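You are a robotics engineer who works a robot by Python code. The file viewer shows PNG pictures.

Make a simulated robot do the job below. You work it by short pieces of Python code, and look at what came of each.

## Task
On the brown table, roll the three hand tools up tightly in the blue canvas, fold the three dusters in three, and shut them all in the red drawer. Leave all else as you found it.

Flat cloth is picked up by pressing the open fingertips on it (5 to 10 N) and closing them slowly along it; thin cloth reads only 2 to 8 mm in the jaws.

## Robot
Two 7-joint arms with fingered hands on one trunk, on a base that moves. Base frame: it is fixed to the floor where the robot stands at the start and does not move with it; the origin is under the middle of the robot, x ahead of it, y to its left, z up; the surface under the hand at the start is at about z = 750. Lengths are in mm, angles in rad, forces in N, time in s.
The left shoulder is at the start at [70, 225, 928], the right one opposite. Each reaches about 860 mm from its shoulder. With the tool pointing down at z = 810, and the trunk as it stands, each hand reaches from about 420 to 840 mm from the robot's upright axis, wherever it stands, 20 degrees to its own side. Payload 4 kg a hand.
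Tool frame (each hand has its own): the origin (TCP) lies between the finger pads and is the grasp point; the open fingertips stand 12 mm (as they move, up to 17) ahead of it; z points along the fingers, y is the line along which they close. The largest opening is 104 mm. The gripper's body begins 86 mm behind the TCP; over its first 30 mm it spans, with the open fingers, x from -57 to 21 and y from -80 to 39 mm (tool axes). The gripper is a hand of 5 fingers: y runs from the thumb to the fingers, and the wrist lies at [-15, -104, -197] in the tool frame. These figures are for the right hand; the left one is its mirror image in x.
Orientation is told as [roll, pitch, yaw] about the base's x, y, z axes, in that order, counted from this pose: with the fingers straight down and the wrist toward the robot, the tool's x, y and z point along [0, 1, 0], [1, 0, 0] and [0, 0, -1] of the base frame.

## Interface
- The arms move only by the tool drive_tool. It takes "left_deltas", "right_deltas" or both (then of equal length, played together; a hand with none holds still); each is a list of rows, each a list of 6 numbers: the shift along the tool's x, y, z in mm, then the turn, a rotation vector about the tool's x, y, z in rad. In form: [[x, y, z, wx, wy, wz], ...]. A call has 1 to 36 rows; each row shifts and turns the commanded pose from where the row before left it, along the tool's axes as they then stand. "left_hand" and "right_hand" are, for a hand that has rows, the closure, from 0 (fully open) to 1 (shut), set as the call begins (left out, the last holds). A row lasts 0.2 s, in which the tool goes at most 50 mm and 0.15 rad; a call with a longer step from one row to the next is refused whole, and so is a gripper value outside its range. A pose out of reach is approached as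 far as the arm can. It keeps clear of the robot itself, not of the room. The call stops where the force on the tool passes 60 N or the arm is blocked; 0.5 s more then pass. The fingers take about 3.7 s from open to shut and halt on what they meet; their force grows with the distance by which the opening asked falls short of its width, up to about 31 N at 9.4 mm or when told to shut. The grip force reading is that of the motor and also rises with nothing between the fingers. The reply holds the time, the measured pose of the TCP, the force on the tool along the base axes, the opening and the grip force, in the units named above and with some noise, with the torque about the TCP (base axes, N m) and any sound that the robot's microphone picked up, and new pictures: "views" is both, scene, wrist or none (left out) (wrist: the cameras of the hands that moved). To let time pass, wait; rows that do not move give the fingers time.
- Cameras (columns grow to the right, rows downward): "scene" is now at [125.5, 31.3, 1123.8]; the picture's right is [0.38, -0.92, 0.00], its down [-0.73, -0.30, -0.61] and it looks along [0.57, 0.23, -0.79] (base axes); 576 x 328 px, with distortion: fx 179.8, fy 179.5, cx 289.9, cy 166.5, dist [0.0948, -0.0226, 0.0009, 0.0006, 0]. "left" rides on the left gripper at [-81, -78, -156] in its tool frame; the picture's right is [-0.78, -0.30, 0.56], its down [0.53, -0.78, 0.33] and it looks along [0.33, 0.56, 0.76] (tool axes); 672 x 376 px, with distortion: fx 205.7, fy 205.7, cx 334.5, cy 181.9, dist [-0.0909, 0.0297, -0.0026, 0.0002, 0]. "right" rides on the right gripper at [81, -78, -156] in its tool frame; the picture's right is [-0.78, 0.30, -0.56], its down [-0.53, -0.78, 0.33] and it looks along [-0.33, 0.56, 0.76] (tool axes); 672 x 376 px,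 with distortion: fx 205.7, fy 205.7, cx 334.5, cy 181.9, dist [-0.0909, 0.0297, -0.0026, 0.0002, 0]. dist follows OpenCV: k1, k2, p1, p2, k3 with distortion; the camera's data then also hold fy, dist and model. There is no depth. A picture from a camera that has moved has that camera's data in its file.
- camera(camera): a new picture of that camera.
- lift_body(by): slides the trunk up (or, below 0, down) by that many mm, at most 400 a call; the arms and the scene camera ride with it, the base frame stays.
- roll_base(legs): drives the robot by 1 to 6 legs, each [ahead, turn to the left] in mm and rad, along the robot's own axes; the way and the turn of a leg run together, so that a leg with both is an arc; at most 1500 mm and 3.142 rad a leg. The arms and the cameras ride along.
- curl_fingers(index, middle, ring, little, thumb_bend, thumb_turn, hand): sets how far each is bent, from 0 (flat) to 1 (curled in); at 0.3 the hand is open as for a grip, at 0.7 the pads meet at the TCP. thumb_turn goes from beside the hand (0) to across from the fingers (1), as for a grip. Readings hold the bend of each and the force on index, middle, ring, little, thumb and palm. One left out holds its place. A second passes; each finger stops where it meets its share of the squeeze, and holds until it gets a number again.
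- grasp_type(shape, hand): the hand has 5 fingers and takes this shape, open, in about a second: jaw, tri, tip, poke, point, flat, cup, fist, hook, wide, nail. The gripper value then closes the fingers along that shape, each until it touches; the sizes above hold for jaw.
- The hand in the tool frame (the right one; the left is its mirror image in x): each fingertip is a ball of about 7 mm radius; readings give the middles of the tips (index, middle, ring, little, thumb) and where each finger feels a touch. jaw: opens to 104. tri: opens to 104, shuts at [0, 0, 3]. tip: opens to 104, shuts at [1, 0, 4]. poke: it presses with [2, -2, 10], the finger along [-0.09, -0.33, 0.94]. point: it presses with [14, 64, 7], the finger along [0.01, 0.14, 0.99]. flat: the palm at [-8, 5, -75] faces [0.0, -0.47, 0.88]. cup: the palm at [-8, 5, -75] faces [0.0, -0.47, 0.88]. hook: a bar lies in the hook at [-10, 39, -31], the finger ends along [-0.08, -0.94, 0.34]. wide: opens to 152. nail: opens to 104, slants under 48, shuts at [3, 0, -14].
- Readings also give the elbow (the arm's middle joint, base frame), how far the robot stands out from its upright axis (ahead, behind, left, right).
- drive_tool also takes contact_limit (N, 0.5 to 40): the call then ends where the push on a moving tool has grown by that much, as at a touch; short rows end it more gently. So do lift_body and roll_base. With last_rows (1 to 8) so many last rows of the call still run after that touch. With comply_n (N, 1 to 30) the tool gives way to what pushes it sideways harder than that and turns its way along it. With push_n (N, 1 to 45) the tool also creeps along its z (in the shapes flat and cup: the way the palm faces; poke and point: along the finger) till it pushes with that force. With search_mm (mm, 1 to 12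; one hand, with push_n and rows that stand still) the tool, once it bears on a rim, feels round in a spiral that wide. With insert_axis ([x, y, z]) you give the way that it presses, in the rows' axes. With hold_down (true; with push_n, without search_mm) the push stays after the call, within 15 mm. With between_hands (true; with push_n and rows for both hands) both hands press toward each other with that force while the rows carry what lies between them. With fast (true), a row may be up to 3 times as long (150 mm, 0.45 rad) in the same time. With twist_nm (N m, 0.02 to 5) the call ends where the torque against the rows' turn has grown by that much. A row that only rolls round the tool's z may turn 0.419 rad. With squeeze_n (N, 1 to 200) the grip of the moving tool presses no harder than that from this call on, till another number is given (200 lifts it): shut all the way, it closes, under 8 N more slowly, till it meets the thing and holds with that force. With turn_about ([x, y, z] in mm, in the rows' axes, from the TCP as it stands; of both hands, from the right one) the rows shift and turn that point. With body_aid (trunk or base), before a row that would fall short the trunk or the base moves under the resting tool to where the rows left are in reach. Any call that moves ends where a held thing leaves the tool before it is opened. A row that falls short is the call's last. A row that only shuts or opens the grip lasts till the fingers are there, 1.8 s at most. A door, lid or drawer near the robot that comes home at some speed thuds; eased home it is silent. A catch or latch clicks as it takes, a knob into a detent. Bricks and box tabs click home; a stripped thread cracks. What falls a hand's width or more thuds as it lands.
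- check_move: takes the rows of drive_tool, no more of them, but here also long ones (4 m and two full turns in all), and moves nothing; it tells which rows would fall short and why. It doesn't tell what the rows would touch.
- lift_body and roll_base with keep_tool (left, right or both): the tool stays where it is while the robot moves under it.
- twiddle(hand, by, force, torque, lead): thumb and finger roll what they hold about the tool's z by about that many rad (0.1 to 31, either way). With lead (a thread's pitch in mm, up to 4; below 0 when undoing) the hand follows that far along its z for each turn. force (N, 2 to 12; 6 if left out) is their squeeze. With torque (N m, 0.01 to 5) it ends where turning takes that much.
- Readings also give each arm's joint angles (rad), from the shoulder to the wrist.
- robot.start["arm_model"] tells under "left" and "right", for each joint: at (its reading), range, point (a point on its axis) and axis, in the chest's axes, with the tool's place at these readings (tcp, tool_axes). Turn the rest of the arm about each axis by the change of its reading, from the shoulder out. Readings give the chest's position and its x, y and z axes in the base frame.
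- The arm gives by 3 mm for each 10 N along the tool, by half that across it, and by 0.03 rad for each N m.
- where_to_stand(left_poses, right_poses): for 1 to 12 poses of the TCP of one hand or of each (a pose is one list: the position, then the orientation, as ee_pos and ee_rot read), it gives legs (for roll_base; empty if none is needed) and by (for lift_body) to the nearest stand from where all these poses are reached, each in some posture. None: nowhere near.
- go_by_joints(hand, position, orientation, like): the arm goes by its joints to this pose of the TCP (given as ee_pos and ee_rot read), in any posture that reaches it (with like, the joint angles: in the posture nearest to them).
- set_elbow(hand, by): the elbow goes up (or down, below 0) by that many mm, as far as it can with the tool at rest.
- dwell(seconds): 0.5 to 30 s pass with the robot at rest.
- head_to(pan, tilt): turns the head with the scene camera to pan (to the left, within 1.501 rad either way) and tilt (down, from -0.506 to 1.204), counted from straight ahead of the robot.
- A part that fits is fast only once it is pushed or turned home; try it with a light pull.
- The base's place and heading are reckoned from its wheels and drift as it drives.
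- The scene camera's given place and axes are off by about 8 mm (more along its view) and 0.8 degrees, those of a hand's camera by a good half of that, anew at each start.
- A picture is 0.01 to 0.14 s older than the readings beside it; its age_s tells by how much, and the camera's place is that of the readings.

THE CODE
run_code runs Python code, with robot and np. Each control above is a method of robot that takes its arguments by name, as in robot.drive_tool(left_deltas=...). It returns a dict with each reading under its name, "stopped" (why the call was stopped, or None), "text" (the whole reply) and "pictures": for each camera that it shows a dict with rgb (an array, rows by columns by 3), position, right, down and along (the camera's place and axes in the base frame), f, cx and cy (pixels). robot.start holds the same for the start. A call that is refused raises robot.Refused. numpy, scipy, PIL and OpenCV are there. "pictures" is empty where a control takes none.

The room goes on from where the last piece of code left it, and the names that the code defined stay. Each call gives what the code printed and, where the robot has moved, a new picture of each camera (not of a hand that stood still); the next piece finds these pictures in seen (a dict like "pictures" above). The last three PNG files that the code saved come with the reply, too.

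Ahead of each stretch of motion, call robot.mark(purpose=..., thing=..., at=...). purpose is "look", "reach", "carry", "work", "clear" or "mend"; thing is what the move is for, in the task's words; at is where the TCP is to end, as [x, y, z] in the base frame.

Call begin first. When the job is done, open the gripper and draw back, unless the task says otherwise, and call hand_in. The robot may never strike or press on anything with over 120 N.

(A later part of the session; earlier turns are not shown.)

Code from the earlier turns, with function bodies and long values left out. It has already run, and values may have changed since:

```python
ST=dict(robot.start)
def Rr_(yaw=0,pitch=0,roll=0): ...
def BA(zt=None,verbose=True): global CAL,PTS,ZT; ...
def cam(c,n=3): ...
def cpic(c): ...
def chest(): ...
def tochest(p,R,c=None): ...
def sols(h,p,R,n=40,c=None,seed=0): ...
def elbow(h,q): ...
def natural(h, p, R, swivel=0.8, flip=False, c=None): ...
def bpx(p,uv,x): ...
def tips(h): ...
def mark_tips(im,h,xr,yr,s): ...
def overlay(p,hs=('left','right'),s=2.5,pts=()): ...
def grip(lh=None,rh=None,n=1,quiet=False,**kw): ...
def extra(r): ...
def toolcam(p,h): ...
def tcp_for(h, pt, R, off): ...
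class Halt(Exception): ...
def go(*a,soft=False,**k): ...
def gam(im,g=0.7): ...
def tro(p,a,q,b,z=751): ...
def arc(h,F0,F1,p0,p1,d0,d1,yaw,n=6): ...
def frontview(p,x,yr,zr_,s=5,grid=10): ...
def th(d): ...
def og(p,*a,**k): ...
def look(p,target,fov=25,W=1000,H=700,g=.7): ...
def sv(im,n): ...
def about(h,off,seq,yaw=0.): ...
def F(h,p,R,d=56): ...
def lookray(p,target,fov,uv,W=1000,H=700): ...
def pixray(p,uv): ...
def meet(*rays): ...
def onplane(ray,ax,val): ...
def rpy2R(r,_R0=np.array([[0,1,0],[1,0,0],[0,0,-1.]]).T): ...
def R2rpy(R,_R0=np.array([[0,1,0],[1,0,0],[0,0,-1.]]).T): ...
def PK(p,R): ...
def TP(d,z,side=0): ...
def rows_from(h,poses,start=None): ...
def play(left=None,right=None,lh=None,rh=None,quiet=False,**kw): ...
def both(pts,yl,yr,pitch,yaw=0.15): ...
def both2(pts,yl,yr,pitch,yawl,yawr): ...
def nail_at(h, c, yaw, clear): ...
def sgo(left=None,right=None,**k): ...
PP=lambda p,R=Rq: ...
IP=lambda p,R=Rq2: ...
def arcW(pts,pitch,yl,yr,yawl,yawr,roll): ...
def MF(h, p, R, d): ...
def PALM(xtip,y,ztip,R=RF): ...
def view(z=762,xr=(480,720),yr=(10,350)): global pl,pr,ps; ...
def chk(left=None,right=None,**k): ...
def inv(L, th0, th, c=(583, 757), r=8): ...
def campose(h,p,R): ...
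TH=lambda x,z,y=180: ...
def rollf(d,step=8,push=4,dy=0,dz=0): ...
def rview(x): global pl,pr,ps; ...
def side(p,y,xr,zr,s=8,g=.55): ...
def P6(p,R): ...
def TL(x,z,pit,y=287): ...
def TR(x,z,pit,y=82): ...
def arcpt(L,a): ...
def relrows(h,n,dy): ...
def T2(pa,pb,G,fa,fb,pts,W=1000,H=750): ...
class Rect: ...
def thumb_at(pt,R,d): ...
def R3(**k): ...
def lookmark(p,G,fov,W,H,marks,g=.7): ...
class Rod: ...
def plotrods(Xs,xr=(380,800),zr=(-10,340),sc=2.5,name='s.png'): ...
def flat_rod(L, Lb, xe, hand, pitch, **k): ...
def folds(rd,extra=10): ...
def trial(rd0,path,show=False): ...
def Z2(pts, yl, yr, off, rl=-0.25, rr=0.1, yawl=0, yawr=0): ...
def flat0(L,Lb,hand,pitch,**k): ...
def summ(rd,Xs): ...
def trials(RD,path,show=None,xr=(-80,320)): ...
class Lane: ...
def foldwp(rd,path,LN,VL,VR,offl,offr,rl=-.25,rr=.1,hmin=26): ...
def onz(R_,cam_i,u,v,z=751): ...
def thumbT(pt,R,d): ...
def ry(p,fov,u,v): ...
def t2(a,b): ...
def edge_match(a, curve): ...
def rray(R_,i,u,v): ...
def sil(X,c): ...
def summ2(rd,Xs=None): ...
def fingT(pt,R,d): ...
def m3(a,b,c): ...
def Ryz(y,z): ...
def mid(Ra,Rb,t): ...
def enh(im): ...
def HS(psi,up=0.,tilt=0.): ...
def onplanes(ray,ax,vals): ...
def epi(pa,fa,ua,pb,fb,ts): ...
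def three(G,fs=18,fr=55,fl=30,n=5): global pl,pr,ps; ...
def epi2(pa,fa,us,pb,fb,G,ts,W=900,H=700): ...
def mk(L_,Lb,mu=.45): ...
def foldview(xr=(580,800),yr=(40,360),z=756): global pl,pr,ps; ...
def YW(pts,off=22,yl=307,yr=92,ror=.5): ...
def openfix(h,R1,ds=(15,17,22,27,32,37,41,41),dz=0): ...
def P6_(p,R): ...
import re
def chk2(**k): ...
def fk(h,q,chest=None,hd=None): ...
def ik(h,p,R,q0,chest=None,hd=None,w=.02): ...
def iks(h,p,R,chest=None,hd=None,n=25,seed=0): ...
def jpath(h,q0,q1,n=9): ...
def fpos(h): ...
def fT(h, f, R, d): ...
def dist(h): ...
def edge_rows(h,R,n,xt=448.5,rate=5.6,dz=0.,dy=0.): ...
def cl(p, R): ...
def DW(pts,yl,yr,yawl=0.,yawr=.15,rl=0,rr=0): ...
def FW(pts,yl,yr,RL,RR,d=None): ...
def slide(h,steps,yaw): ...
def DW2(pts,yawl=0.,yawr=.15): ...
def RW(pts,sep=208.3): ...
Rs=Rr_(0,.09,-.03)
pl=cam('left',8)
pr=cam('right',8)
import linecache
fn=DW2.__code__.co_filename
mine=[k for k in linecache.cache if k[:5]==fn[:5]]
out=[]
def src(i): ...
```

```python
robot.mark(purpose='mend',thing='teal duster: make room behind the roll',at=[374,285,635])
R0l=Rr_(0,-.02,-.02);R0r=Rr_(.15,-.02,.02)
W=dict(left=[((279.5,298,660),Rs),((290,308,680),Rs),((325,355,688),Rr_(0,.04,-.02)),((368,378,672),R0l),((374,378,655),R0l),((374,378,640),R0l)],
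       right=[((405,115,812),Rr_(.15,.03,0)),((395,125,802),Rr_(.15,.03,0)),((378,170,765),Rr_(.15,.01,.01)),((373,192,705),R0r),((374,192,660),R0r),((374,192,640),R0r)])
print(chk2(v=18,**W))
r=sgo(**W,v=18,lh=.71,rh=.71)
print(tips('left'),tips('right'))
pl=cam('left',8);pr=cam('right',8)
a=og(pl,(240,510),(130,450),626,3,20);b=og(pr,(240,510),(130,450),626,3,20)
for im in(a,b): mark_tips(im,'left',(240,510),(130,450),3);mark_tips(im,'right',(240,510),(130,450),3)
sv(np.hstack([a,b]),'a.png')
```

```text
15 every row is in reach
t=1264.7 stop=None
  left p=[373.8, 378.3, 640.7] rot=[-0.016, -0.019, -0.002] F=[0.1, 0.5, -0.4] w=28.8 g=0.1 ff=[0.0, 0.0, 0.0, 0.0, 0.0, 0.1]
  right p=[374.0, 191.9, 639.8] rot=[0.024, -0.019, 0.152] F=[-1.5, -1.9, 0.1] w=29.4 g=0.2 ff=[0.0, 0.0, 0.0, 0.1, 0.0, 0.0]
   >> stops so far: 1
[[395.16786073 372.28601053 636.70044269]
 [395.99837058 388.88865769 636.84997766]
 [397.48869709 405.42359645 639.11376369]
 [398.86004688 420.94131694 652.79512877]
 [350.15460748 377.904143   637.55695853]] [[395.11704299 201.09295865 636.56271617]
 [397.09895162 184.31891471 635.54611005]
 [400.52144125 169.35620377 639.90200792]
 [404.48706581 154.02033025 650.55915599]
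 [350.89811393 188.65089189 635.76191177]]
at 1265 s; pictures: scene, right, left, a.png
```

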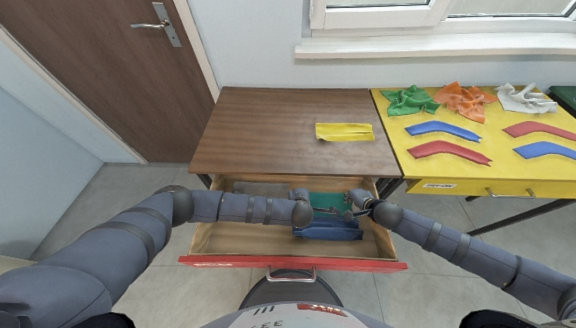

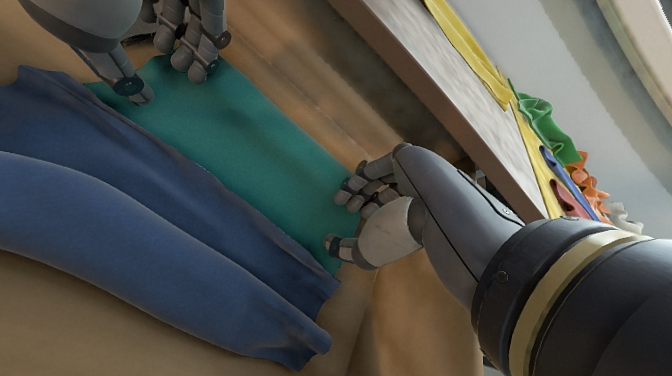

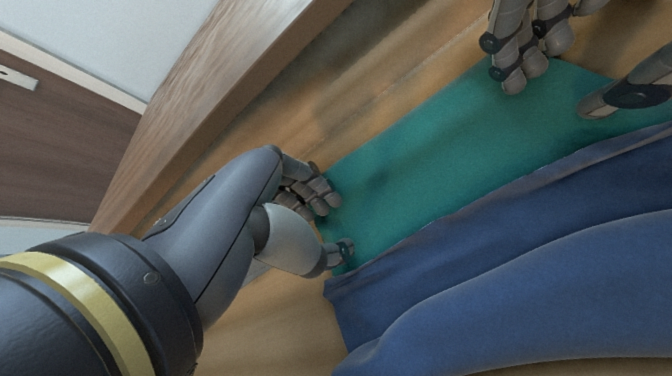

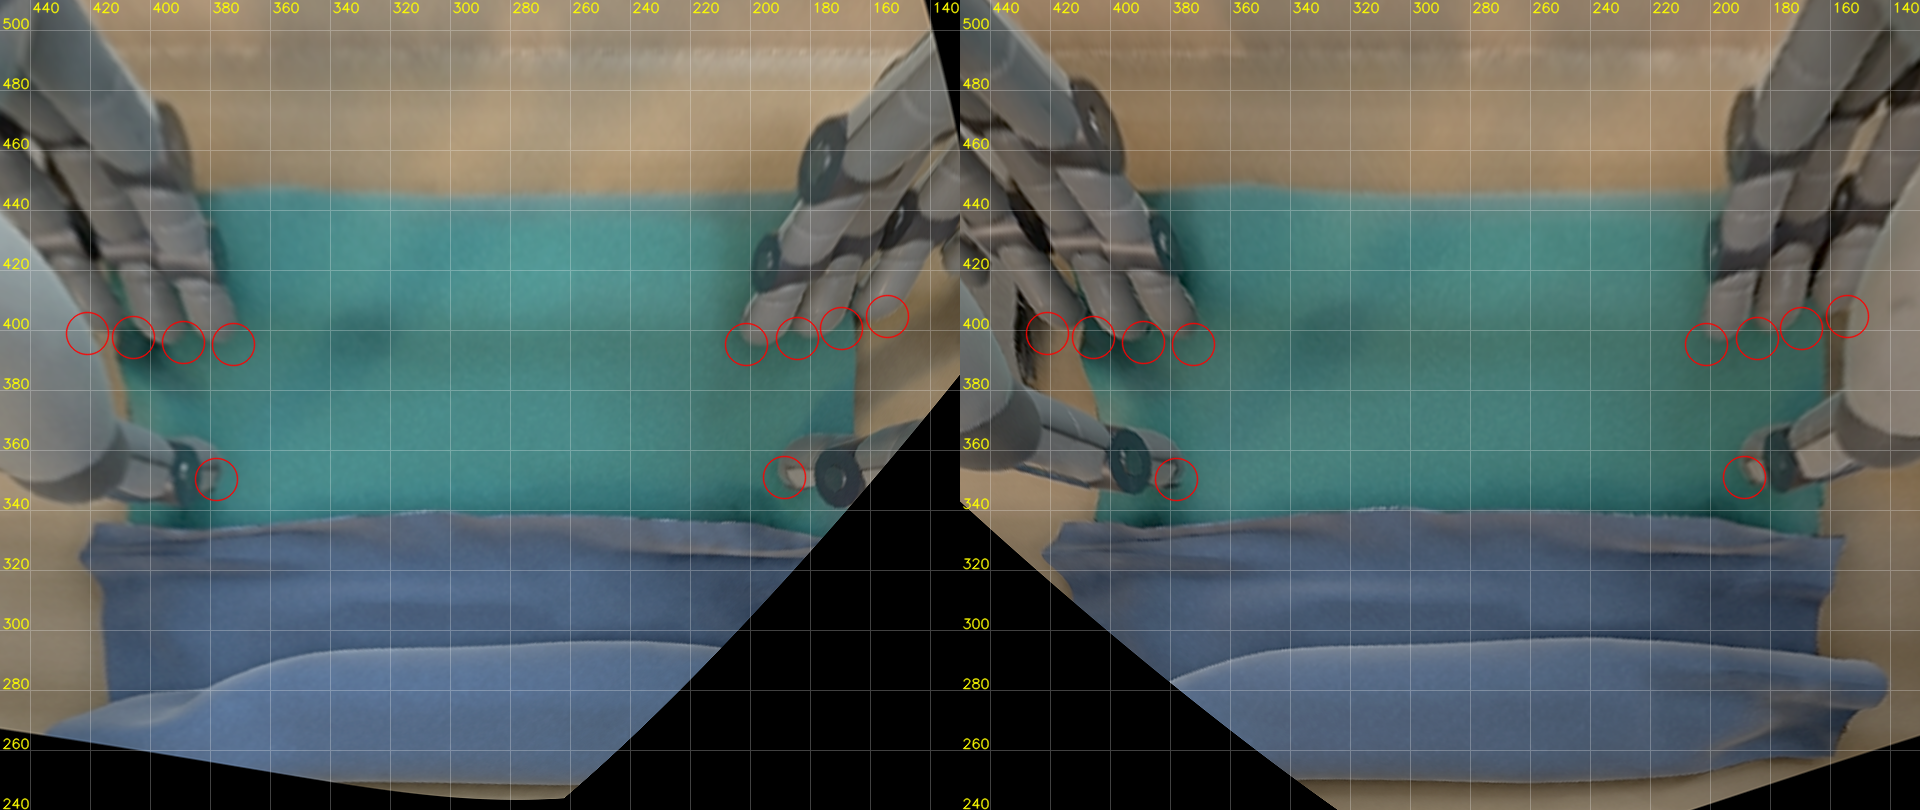

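```python
r=sgo(left=[((374,378,633.2),R0l)],right=[((374,192,633.4),R0r)],v=3,hold=2,soft=True)
fl=ST['left_contact_force'];fr=ST['right_contact_force']
print(tips('left')[[0,1,4]],tips('right')[[0,1,4]])
```

```text
t=1266.0 stop=None
  left p=[373.8, 377.7, 633.4] rot=[-0.024, -0.019, 0.0] F=[0.4, -0.2, -0.1] w=28.8 g=0.0 ff=[0.1, 0.1, 0.0, 0.0, 0.1, 0.0]
  right p=[374.1, 191.8, 633.6] rot=[0.016, -0.017, 0.152] F=[-0.5, -0.9, -1.6] w=29.4 g=0.0 ff=[0.1, 0.0, 0.0, 0.0, 0.1, 0.1]
   >> left_mean force: [0.51, -0.11, -0.03]
   >> right_mean force: [-0.49, -0.92, -1.6]
   >> stops so far: 1
[[395.17893572 371.69370949 629.44834443]
 [395.97876239 388.29852799 629.46506629]
 [350.15537749 377.23532142 630.2605892 ]] [[395.21585038 200.96296636 630.27119986]
 [397.19461672 184.18085072 629.39081444]
 [350.99456859 188.52125116 629.60639947]]
at 1266 s; pictures: scene, right, left
```

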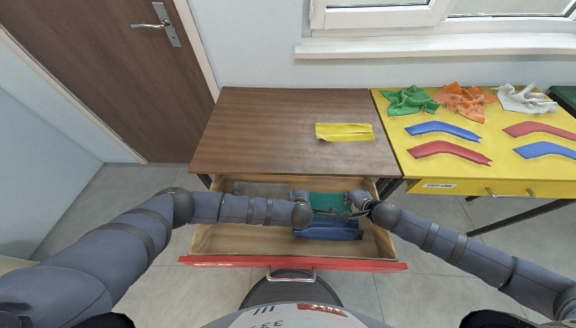

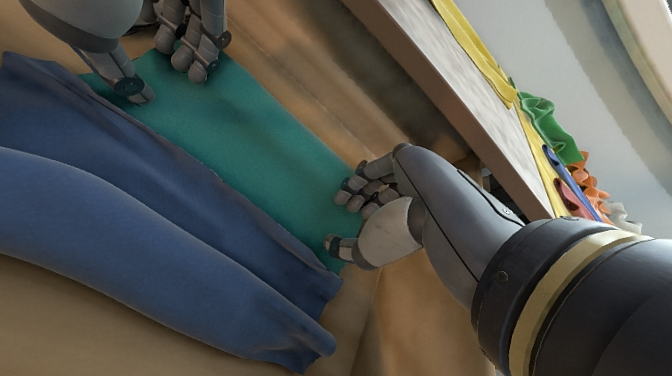

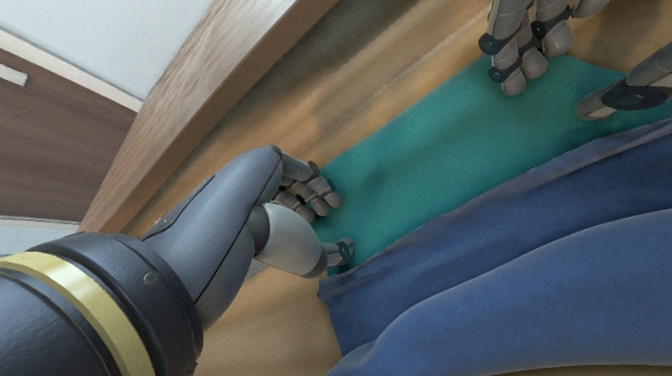

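```python
r=sgo(left=[((375,378,632.2),R0l),((390,378,632.0),R0l)],right=[((375,192,632.2),R0r),((390,192,632.0),R0r)],v=3.5,soft=True)
print(tips('left')[[0,1,4]],tips('right')[[0,1,4]])
pl=cam('left',8);pr=cam('right',8)
a=og(pl,(240,510),(130,450),626,3,20);b=og(pr,(240,510),(130,450),626,3,20)
sv(np.hstack([a,b]),'a.png')
```

```text
t=1267.7 stop=None
  left p=[389.4, 378.5, 632.7] rot=[-0.016, -0.019, -0.002] F=[0.7, 0.5, 3.7] w=28.2 g=0.2 ff=[0.0, 0.1, 0.0, 0.0, 0.1, 0.1]
  right p=[389.5, 192.5, 632.6] rot=[0.024, -0.028, 0.152] F=[-1.3, -0.4, 0.2] w=29.4 g=0.1 ff=[0.1, 0.1, 0.0, 0.1, 0.1, 0.0]
   >> stops so far: 1
[[410.76786073 372.48601053 628.70044269]
 [411.59837058 389.08865769 628.84997766]
 [366.16045417 378.1985189  629.26305097]] [[410.64495088 201.69723362 629.56323428]
 [412.6359266  184.92457859 628.54144229]
 [366.43497108 189.25653773 628.35213072]]
at 1268 s; pictures: scene, right, left, a.png
```

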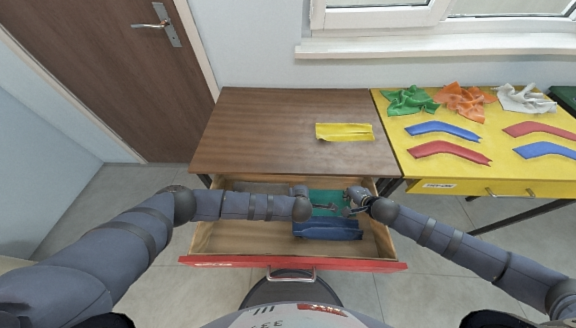

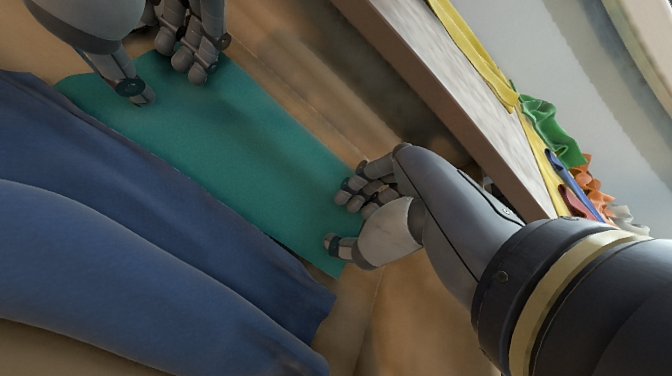

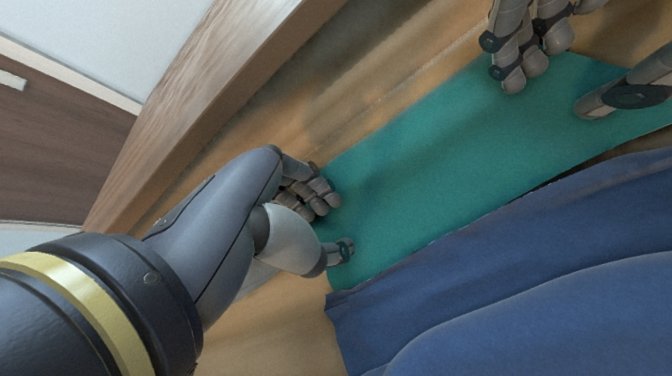

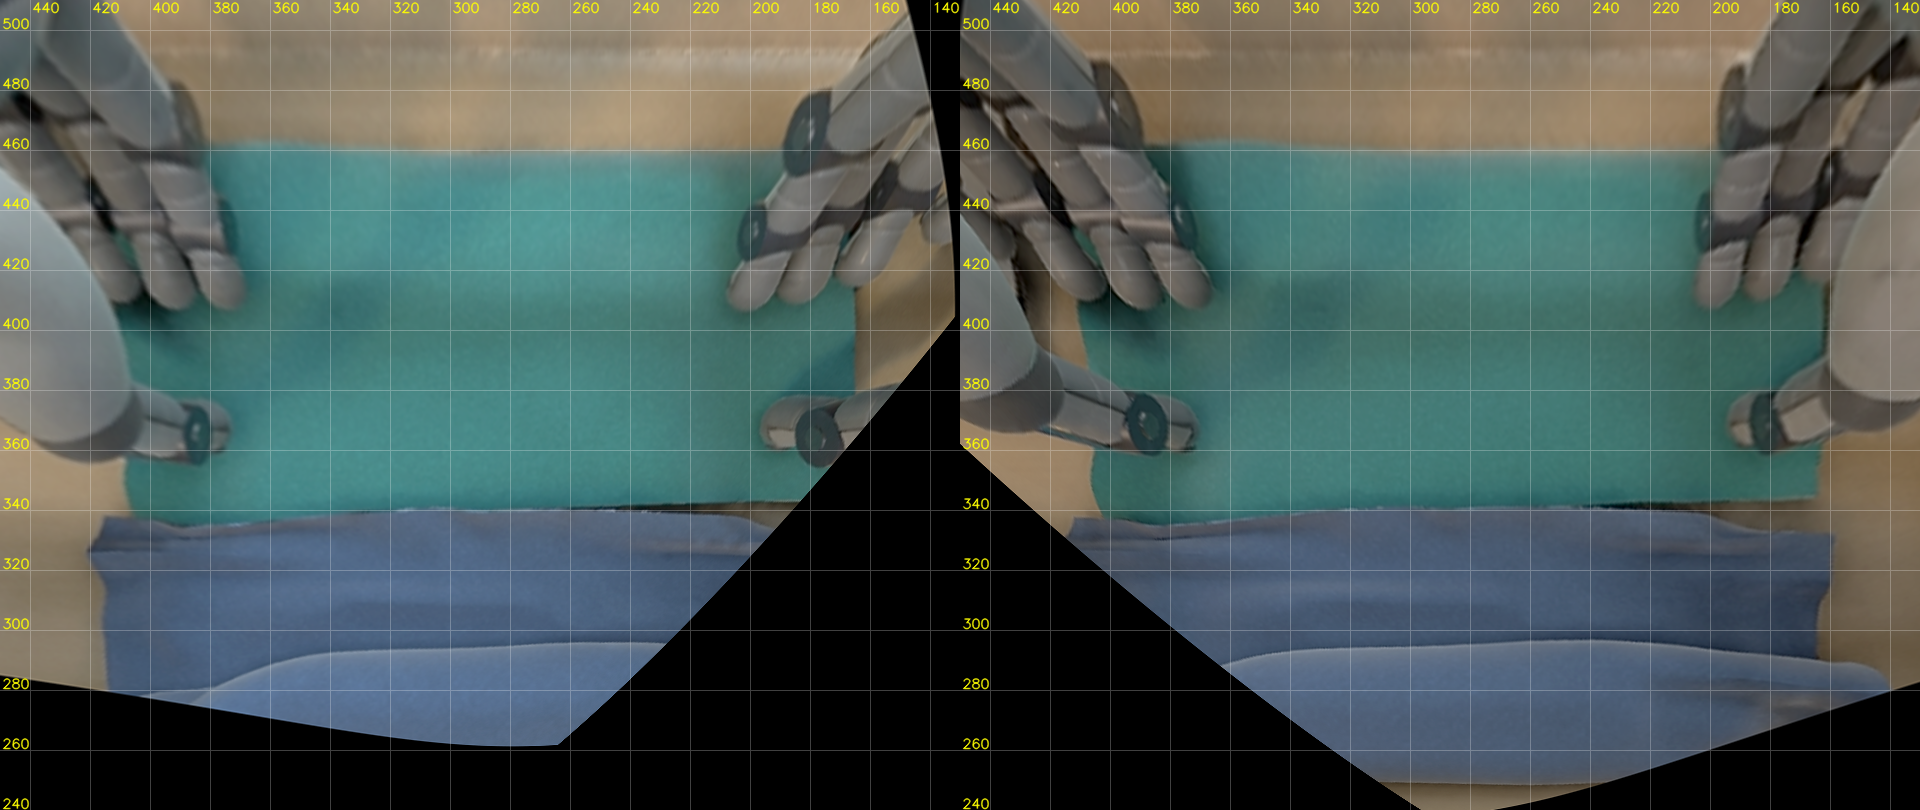

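```python
R0l=Rr_(0,-.03,-.02);R0r=Rr_(.15,-.03,.02)
r=sgo(left=[((411,378,632.6),R0l)],right=[((409,192,632.3),R0r)],v=4,soft=True)
print(tips('left')[[0,1,4]],tips('right')[[0,1,4]])
pl=cam('left',8);pr=cam('right',8)
a=og(pl,(240,510),(130,450),626,3,20);b=og(pr,(240,510),(130,450),626,3,20)
sv(np.hstack([a,b]),'a.png')
```

```text
t=1269.6 stop=None
  left p=[410.5, 377.7, 632.8] rot=[-0.023, -0.028, 0.007] F=[-0.4, 0.3, 3.7] w=28.5 g=0.0 ff=[0.0, 0.0, 0.0, 0.0, 0.1, 0.0]
  right p=[408.8, 191.6, 632.1] rot=[0.017, -0.024, 0.145] F=[-1.1, -2.2, 0.2] w=29.4 g=0.1 ff=[0.1, 0.1, 0.0, 0.0, 0.0, 0.0]
   >> stops so far: 1
[[431.95529093 371.84811205 629.03491054]
 [432.63821754 388.45810812 629.07542837]
 [386.85129346 377.31948767 627.13926776]] [[430.00131616 200.62186479 628.93295899]
 [431.86894637 183.82812968 628.03161641]
 [385.69988516 188.49074765 627.94340956]]
at 1270 s; pictures: scene, right, left, a.png
```

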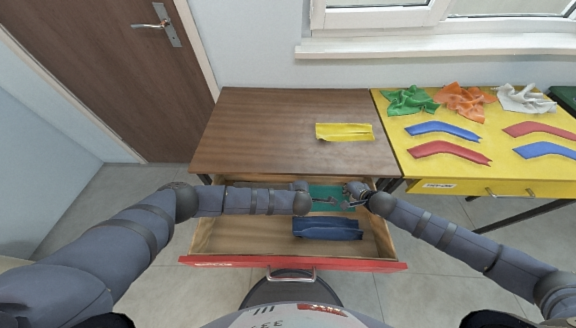

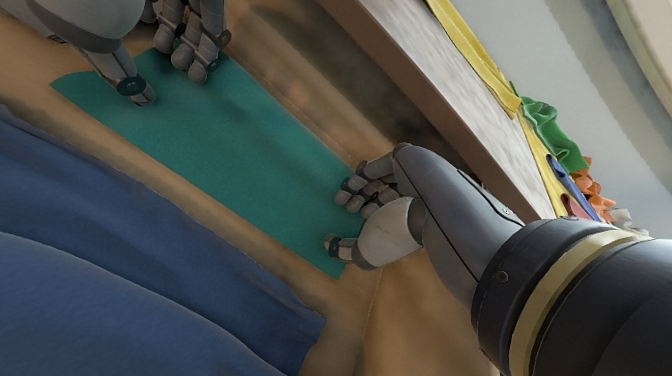

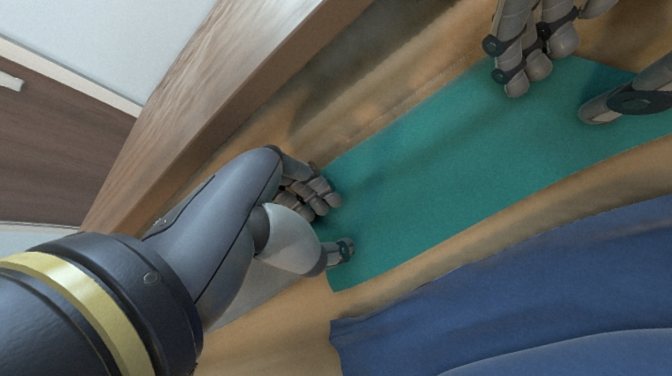

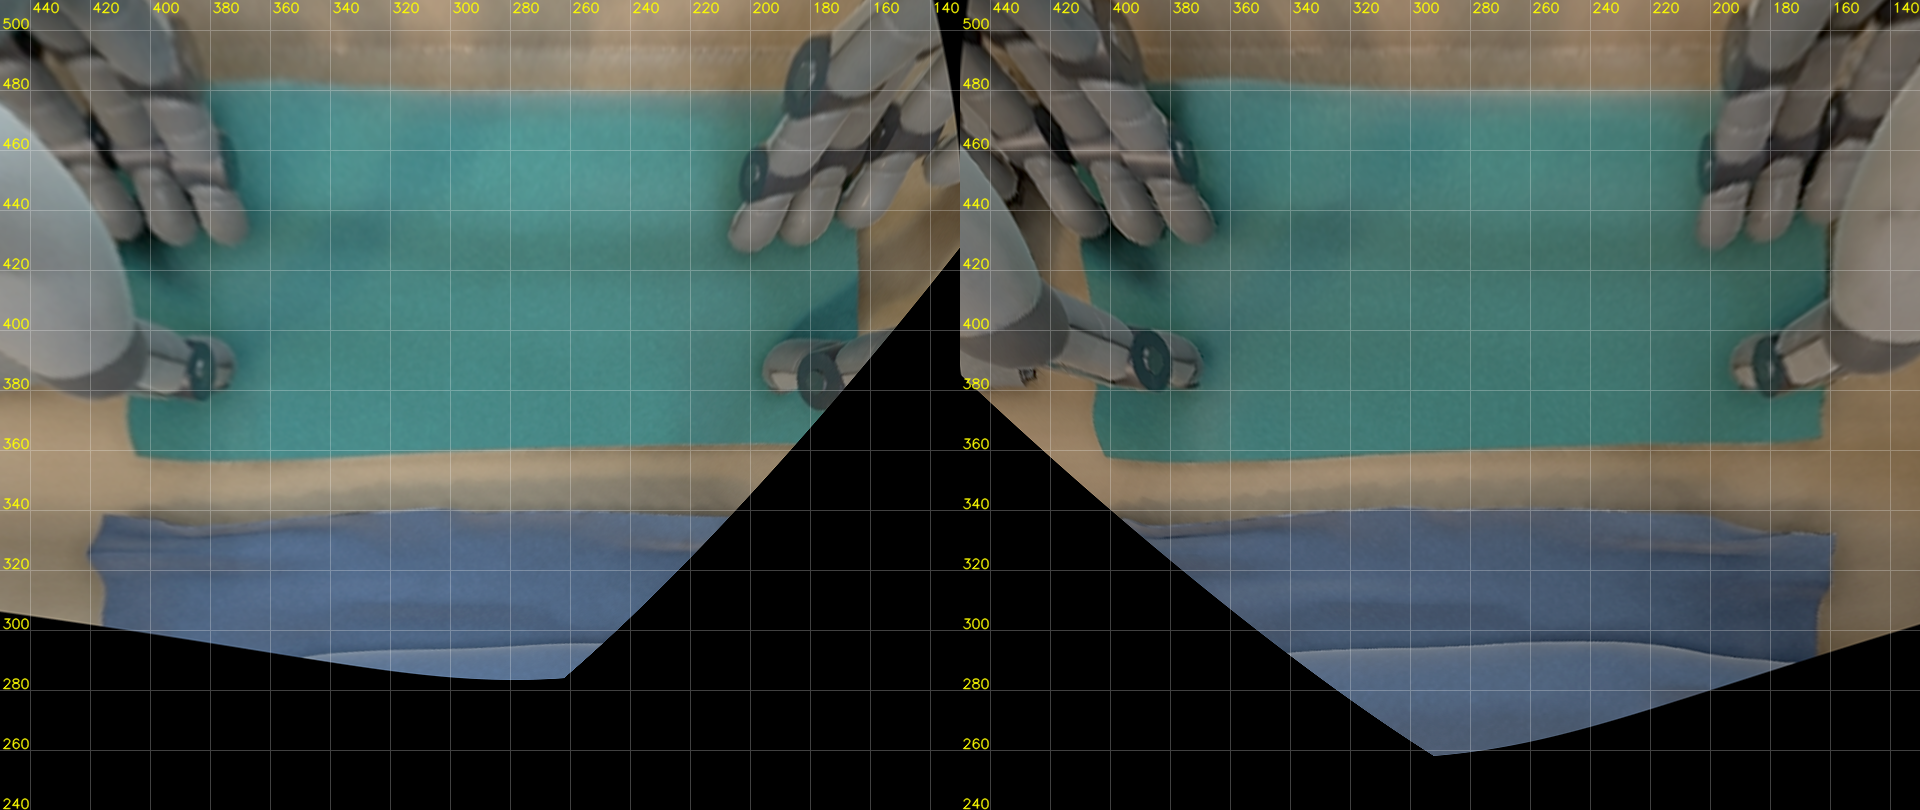

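```python
robot.mark(purpose='mend',thing='blue canvas flap',at=[327,290,632])
RL=Rr_(-.03,0,-.04);RR=Rr_(.13,0,.04)
W=dict(left=[((409,378,643),R0l),((385,379,657),R0l),((340,381,660),RL),((327,381,650),RL)],right=[((407,192,643),R0r),((385,194,657),R0r),((341,198,660),RR),((329,198,650),RR)])
r=sgo(**W,v=12,lh=.71,rh=.71)
print(tips('left'),tips('right'))
pl=cam('left',8);pr=cam('right',8)
xr,yr=(230,380),(130,450)
a=og(pl,xr,yr,626,4.5,20);b=og(pr,xr,yr,626,4.5,20)
for im in(a,b): mark_tips(im,'left',xr,yr,4.5);mark_tips(im,'right',xr,yr,4.5)
sv(np.vstack([a,b]),'a.png')
sv(np.hstack([enh(look(pr,(315,385,632),28,950,700,.6)),enh(look(pl,(315,195,632),28,950,700,.6))]),'b.png')
```

```text
t=1272.3 stop=None
  left p=[328.3, 381.4, 648.1] rot=[-0.035, -0.007, -0.03] F=[0.1, 0.3, 0.8] w=29.8 g=0.0 ff=[0.0, 0.0, 0.0, 0.1, 0.1, 0.0]
  right p=[329.5, 198.2, 649.2] rot=[0.037, -0.005, 0.136] F=[-0.4, -1.9, -1.5] w=29.1 g=0.1 ff=[0.0, 0.0, 0.1, 0.1, 0.0, 0.0]
   >> stops so far: 1
[[349.43832746 374.70908014 643.95841772]
 [350.7372554  391.28140582 643.78289575]
 [352.72034899 407.80673469 645.7144354 ]
 [354.69937993 423.53147866 659.08140453]
 [305.53587919 382.17106852 644.73544106]] [[350.70759367 207.0940738  645.72819617]
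 [352.40595242 190.30305676 644.5004648 ]
 [355.65737057 175.24135458 648.64092463]
 [359.54435163 159.72881837 659.06889655]
 [306.28899156 195.35983222 645.49290759]]
at 1272 s; pictures: scene, right, left, a.png, b.png
```

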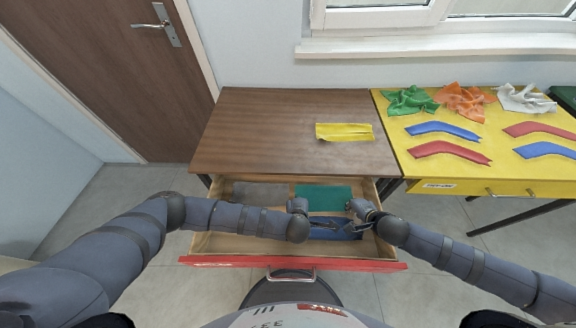

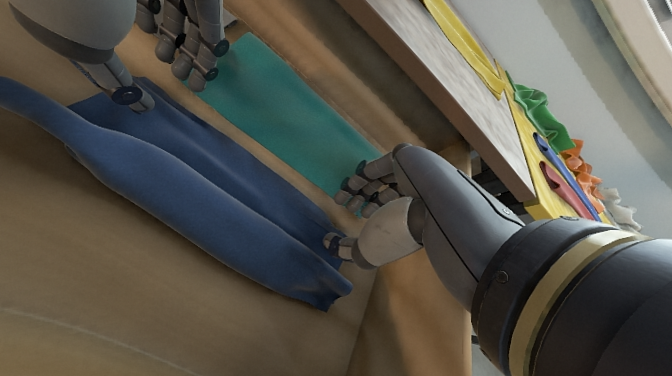

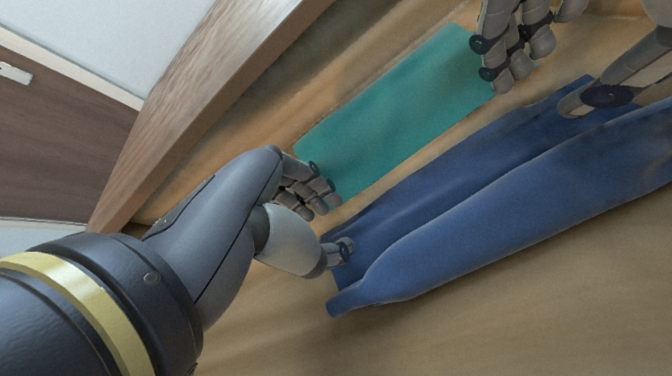

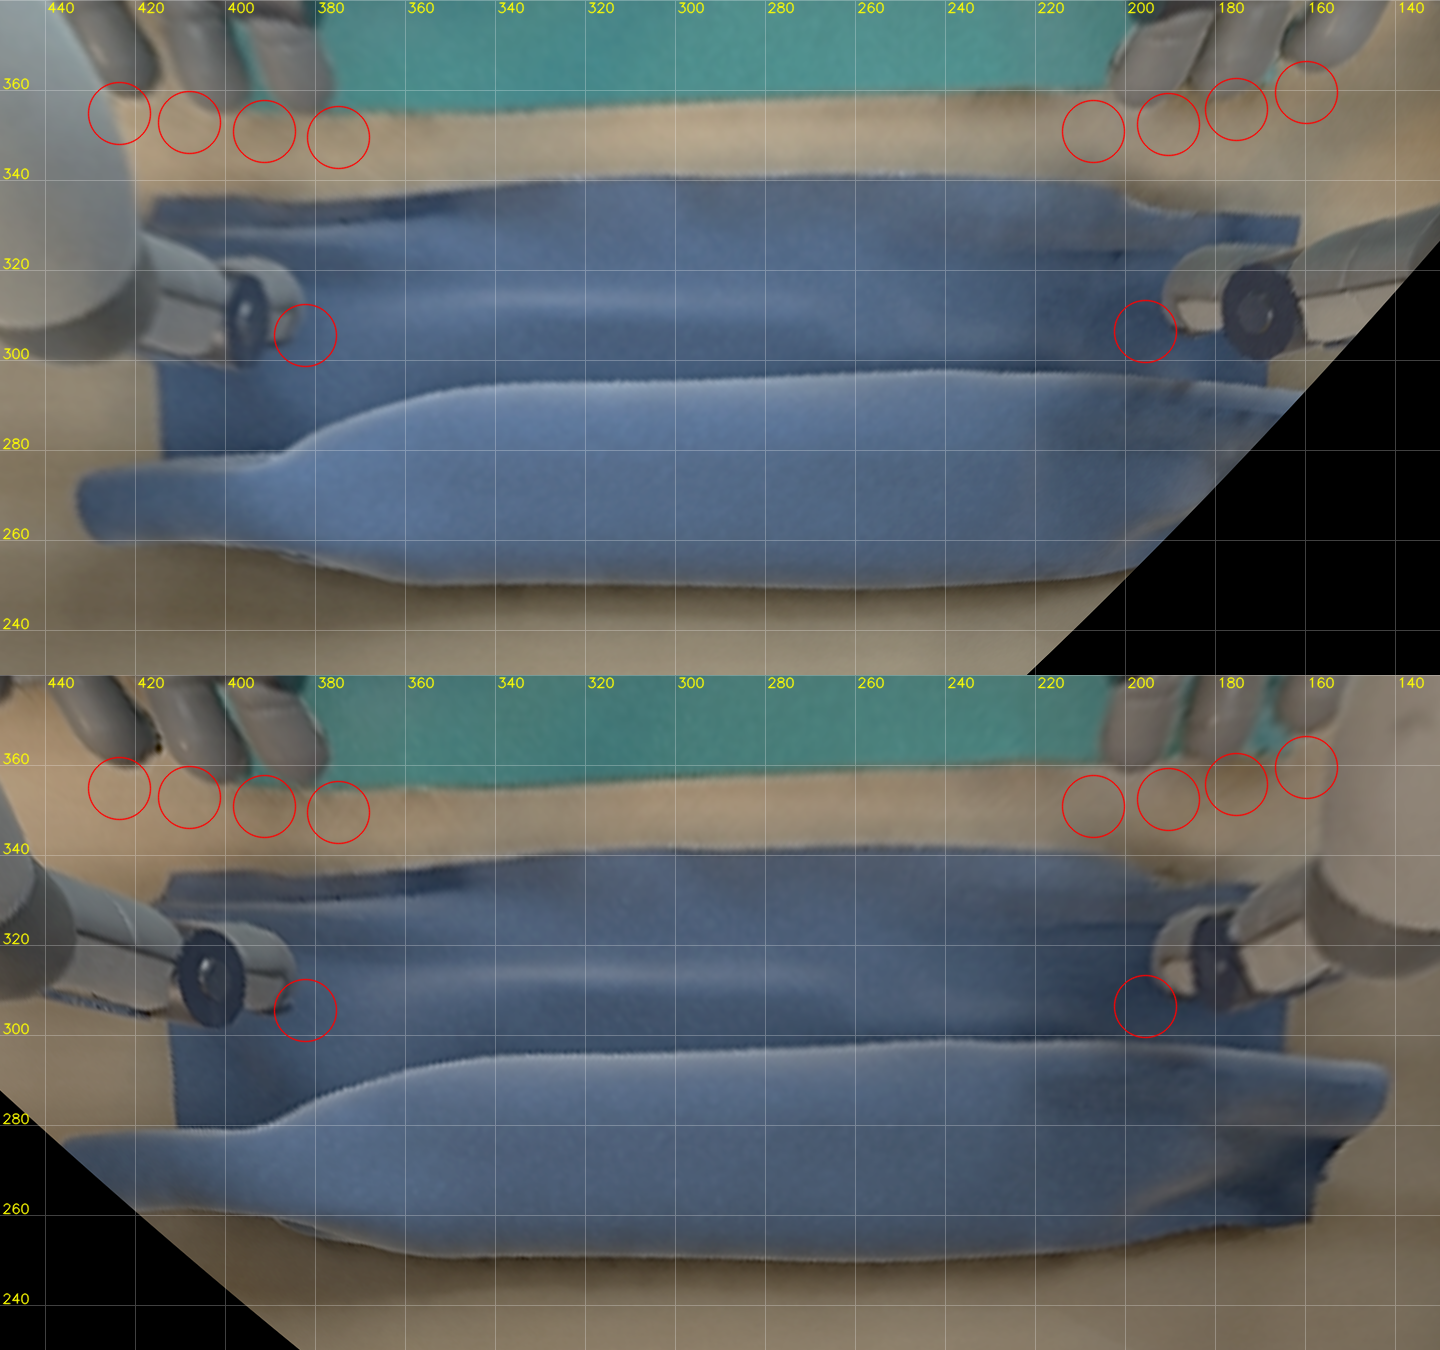

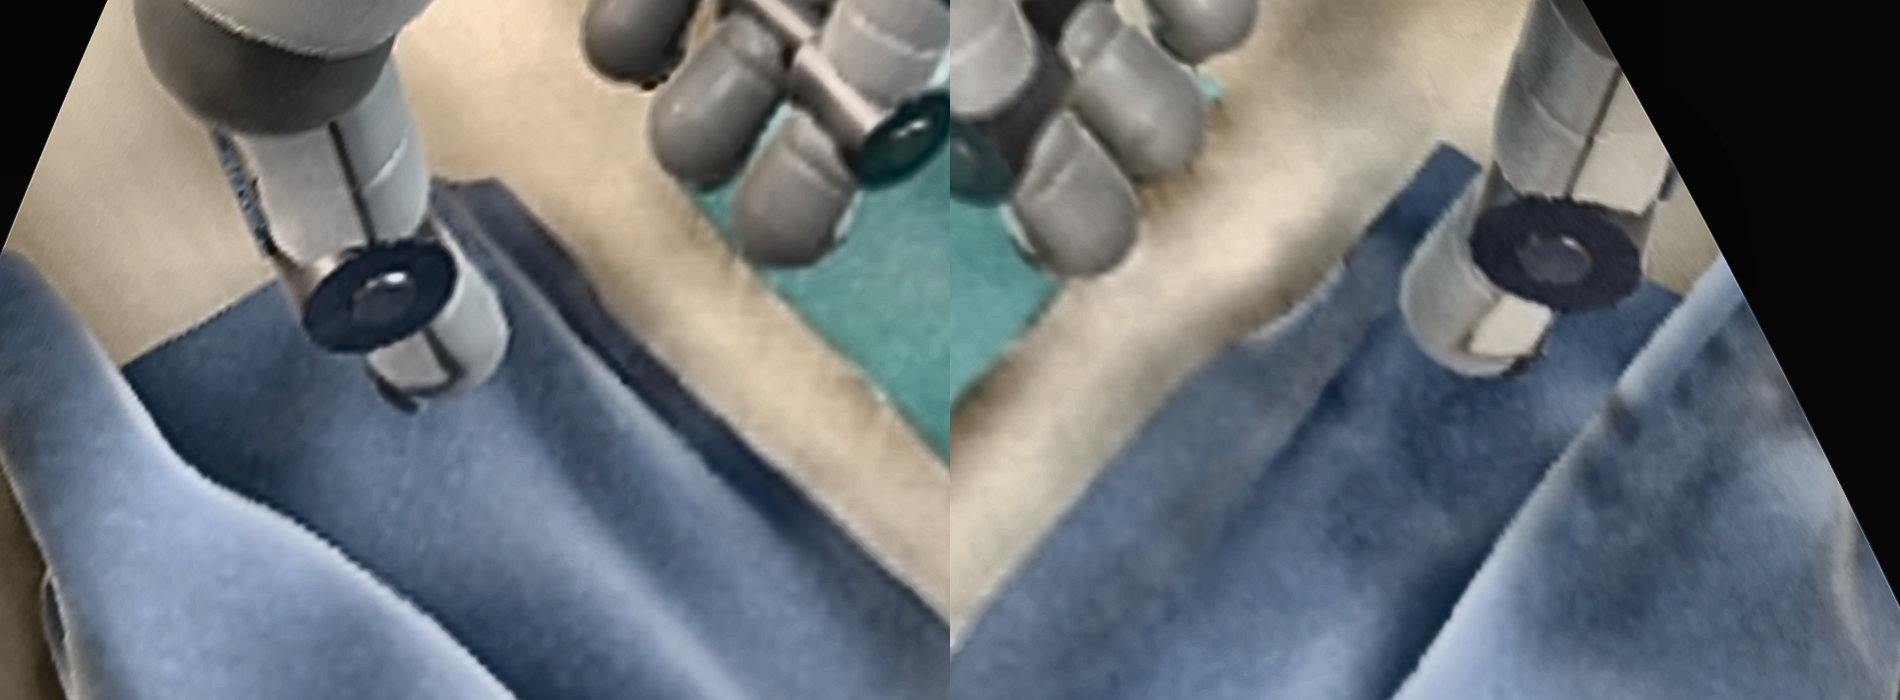

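```python
r=sgo(left=[((327,381,640),RL),((326.5,381,632.8),RL)],right=[((328.5,198,640),RR),((328.5,198,632.8),RR)],v=4.5,lh=.79,rh=.79,soft=True)
print(tips('left')[[0,1,4]],tips('right')[[0,1,4]])
n=4
r=play(left=[((326.5-k*2.5,381,632.8),RL) for k in range(1,n+1)]+[((316.5,381,632.8),RL)]*3,right=[((328.5-k*2.5,198-k*.3,632.8),RR) for k in range(1,n+1)]+[((318.5,196.8,632.8),RR)]*3,lh=1.0,rh=1.0,squeeze_n=18)
print(tips('left')[[0,1,4]],tips('right')[[0,1,4]])
pl=cam('left',8);pr=cam('right',8)
sv(np.vstack([enh(look(pl,(300,288,635),95,1500,650,.7)),enh(look(pr,(300,288,635),95,1500,650,.7))]),'a.png')
sv(np.hstack([enh(look(pr,(315,385,635),24,950,700,.6)),enh(look(pl,(315,195,635),24,950,700,.6))]),'b.png')
```

```text
t=1273.8 stop=None
  left p=[326.2, 380.9, 633.1] rot=[-0.044, 0.002, -0.03] F=[1.2, -1.0, -0.5] w=22.0 g=0.1 ff=[0.0, 0.0, 0.1, 0.0, 0.0, 0.0]
  right p=[328.8, 197.7, 632.5] rot=[0.038, 0.004, 0.127] F=[-0.4, -0.7, -0.4] w=24.5 g=0.0 ff=[0.0, 0.1, 0.0, 0.0, 0.1, 0.0]
   >> stops so far: 1
[[343.69116554 373.9714935  628.64186972]
 [343.32307269 391.64823038 629.56787238]
 [307.1886792  381.02544772 629.85439617]] [[346.40044408 205.81969986 629.24502803]
 [348.18241023 190.25034073 628.14974132]
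 [309.60397521 195.56528897 629.58698763]]
t=1275.7 stop=None
  left p=[316.8, 380.9, 633.2] rot=[-0.044, 0.002, -0.03] F=[1.3, -0.4, 0.0] w=0.0 g=18.0 ff=[0.0, 0.0, 0.0, 0.0, 0.1, 0.0]
  right p=[318.3, 197.1, 633.1] rot=[0.045, 0.004, 0.127] F=[-1.1, -1.1, -1.0] w=0.0 g=12.2 ff=[0.0, 0.1, 0.0, 0.0, 0.1, 0.1]
   >> left_mean force: [1.19, -0.4, 0.07]
   >> right_mean force: [-1.15, -1.17, -1.06]
   >> stops so far: 1
[[319.05717141 376.35846999 629.38821795]
 [317.60355201 391.29877237 628.83653379]
 [311.8241846  382.06387399 628.96129047]] [[320.71728188 203.32144769 629.54748864]
 [319.57054147 186.19587387 627.90136962]
 [311.34208956 196.1960792  629.02318635]]
at 1276 s; pictures: scene, right, left, a.png, b.png
```

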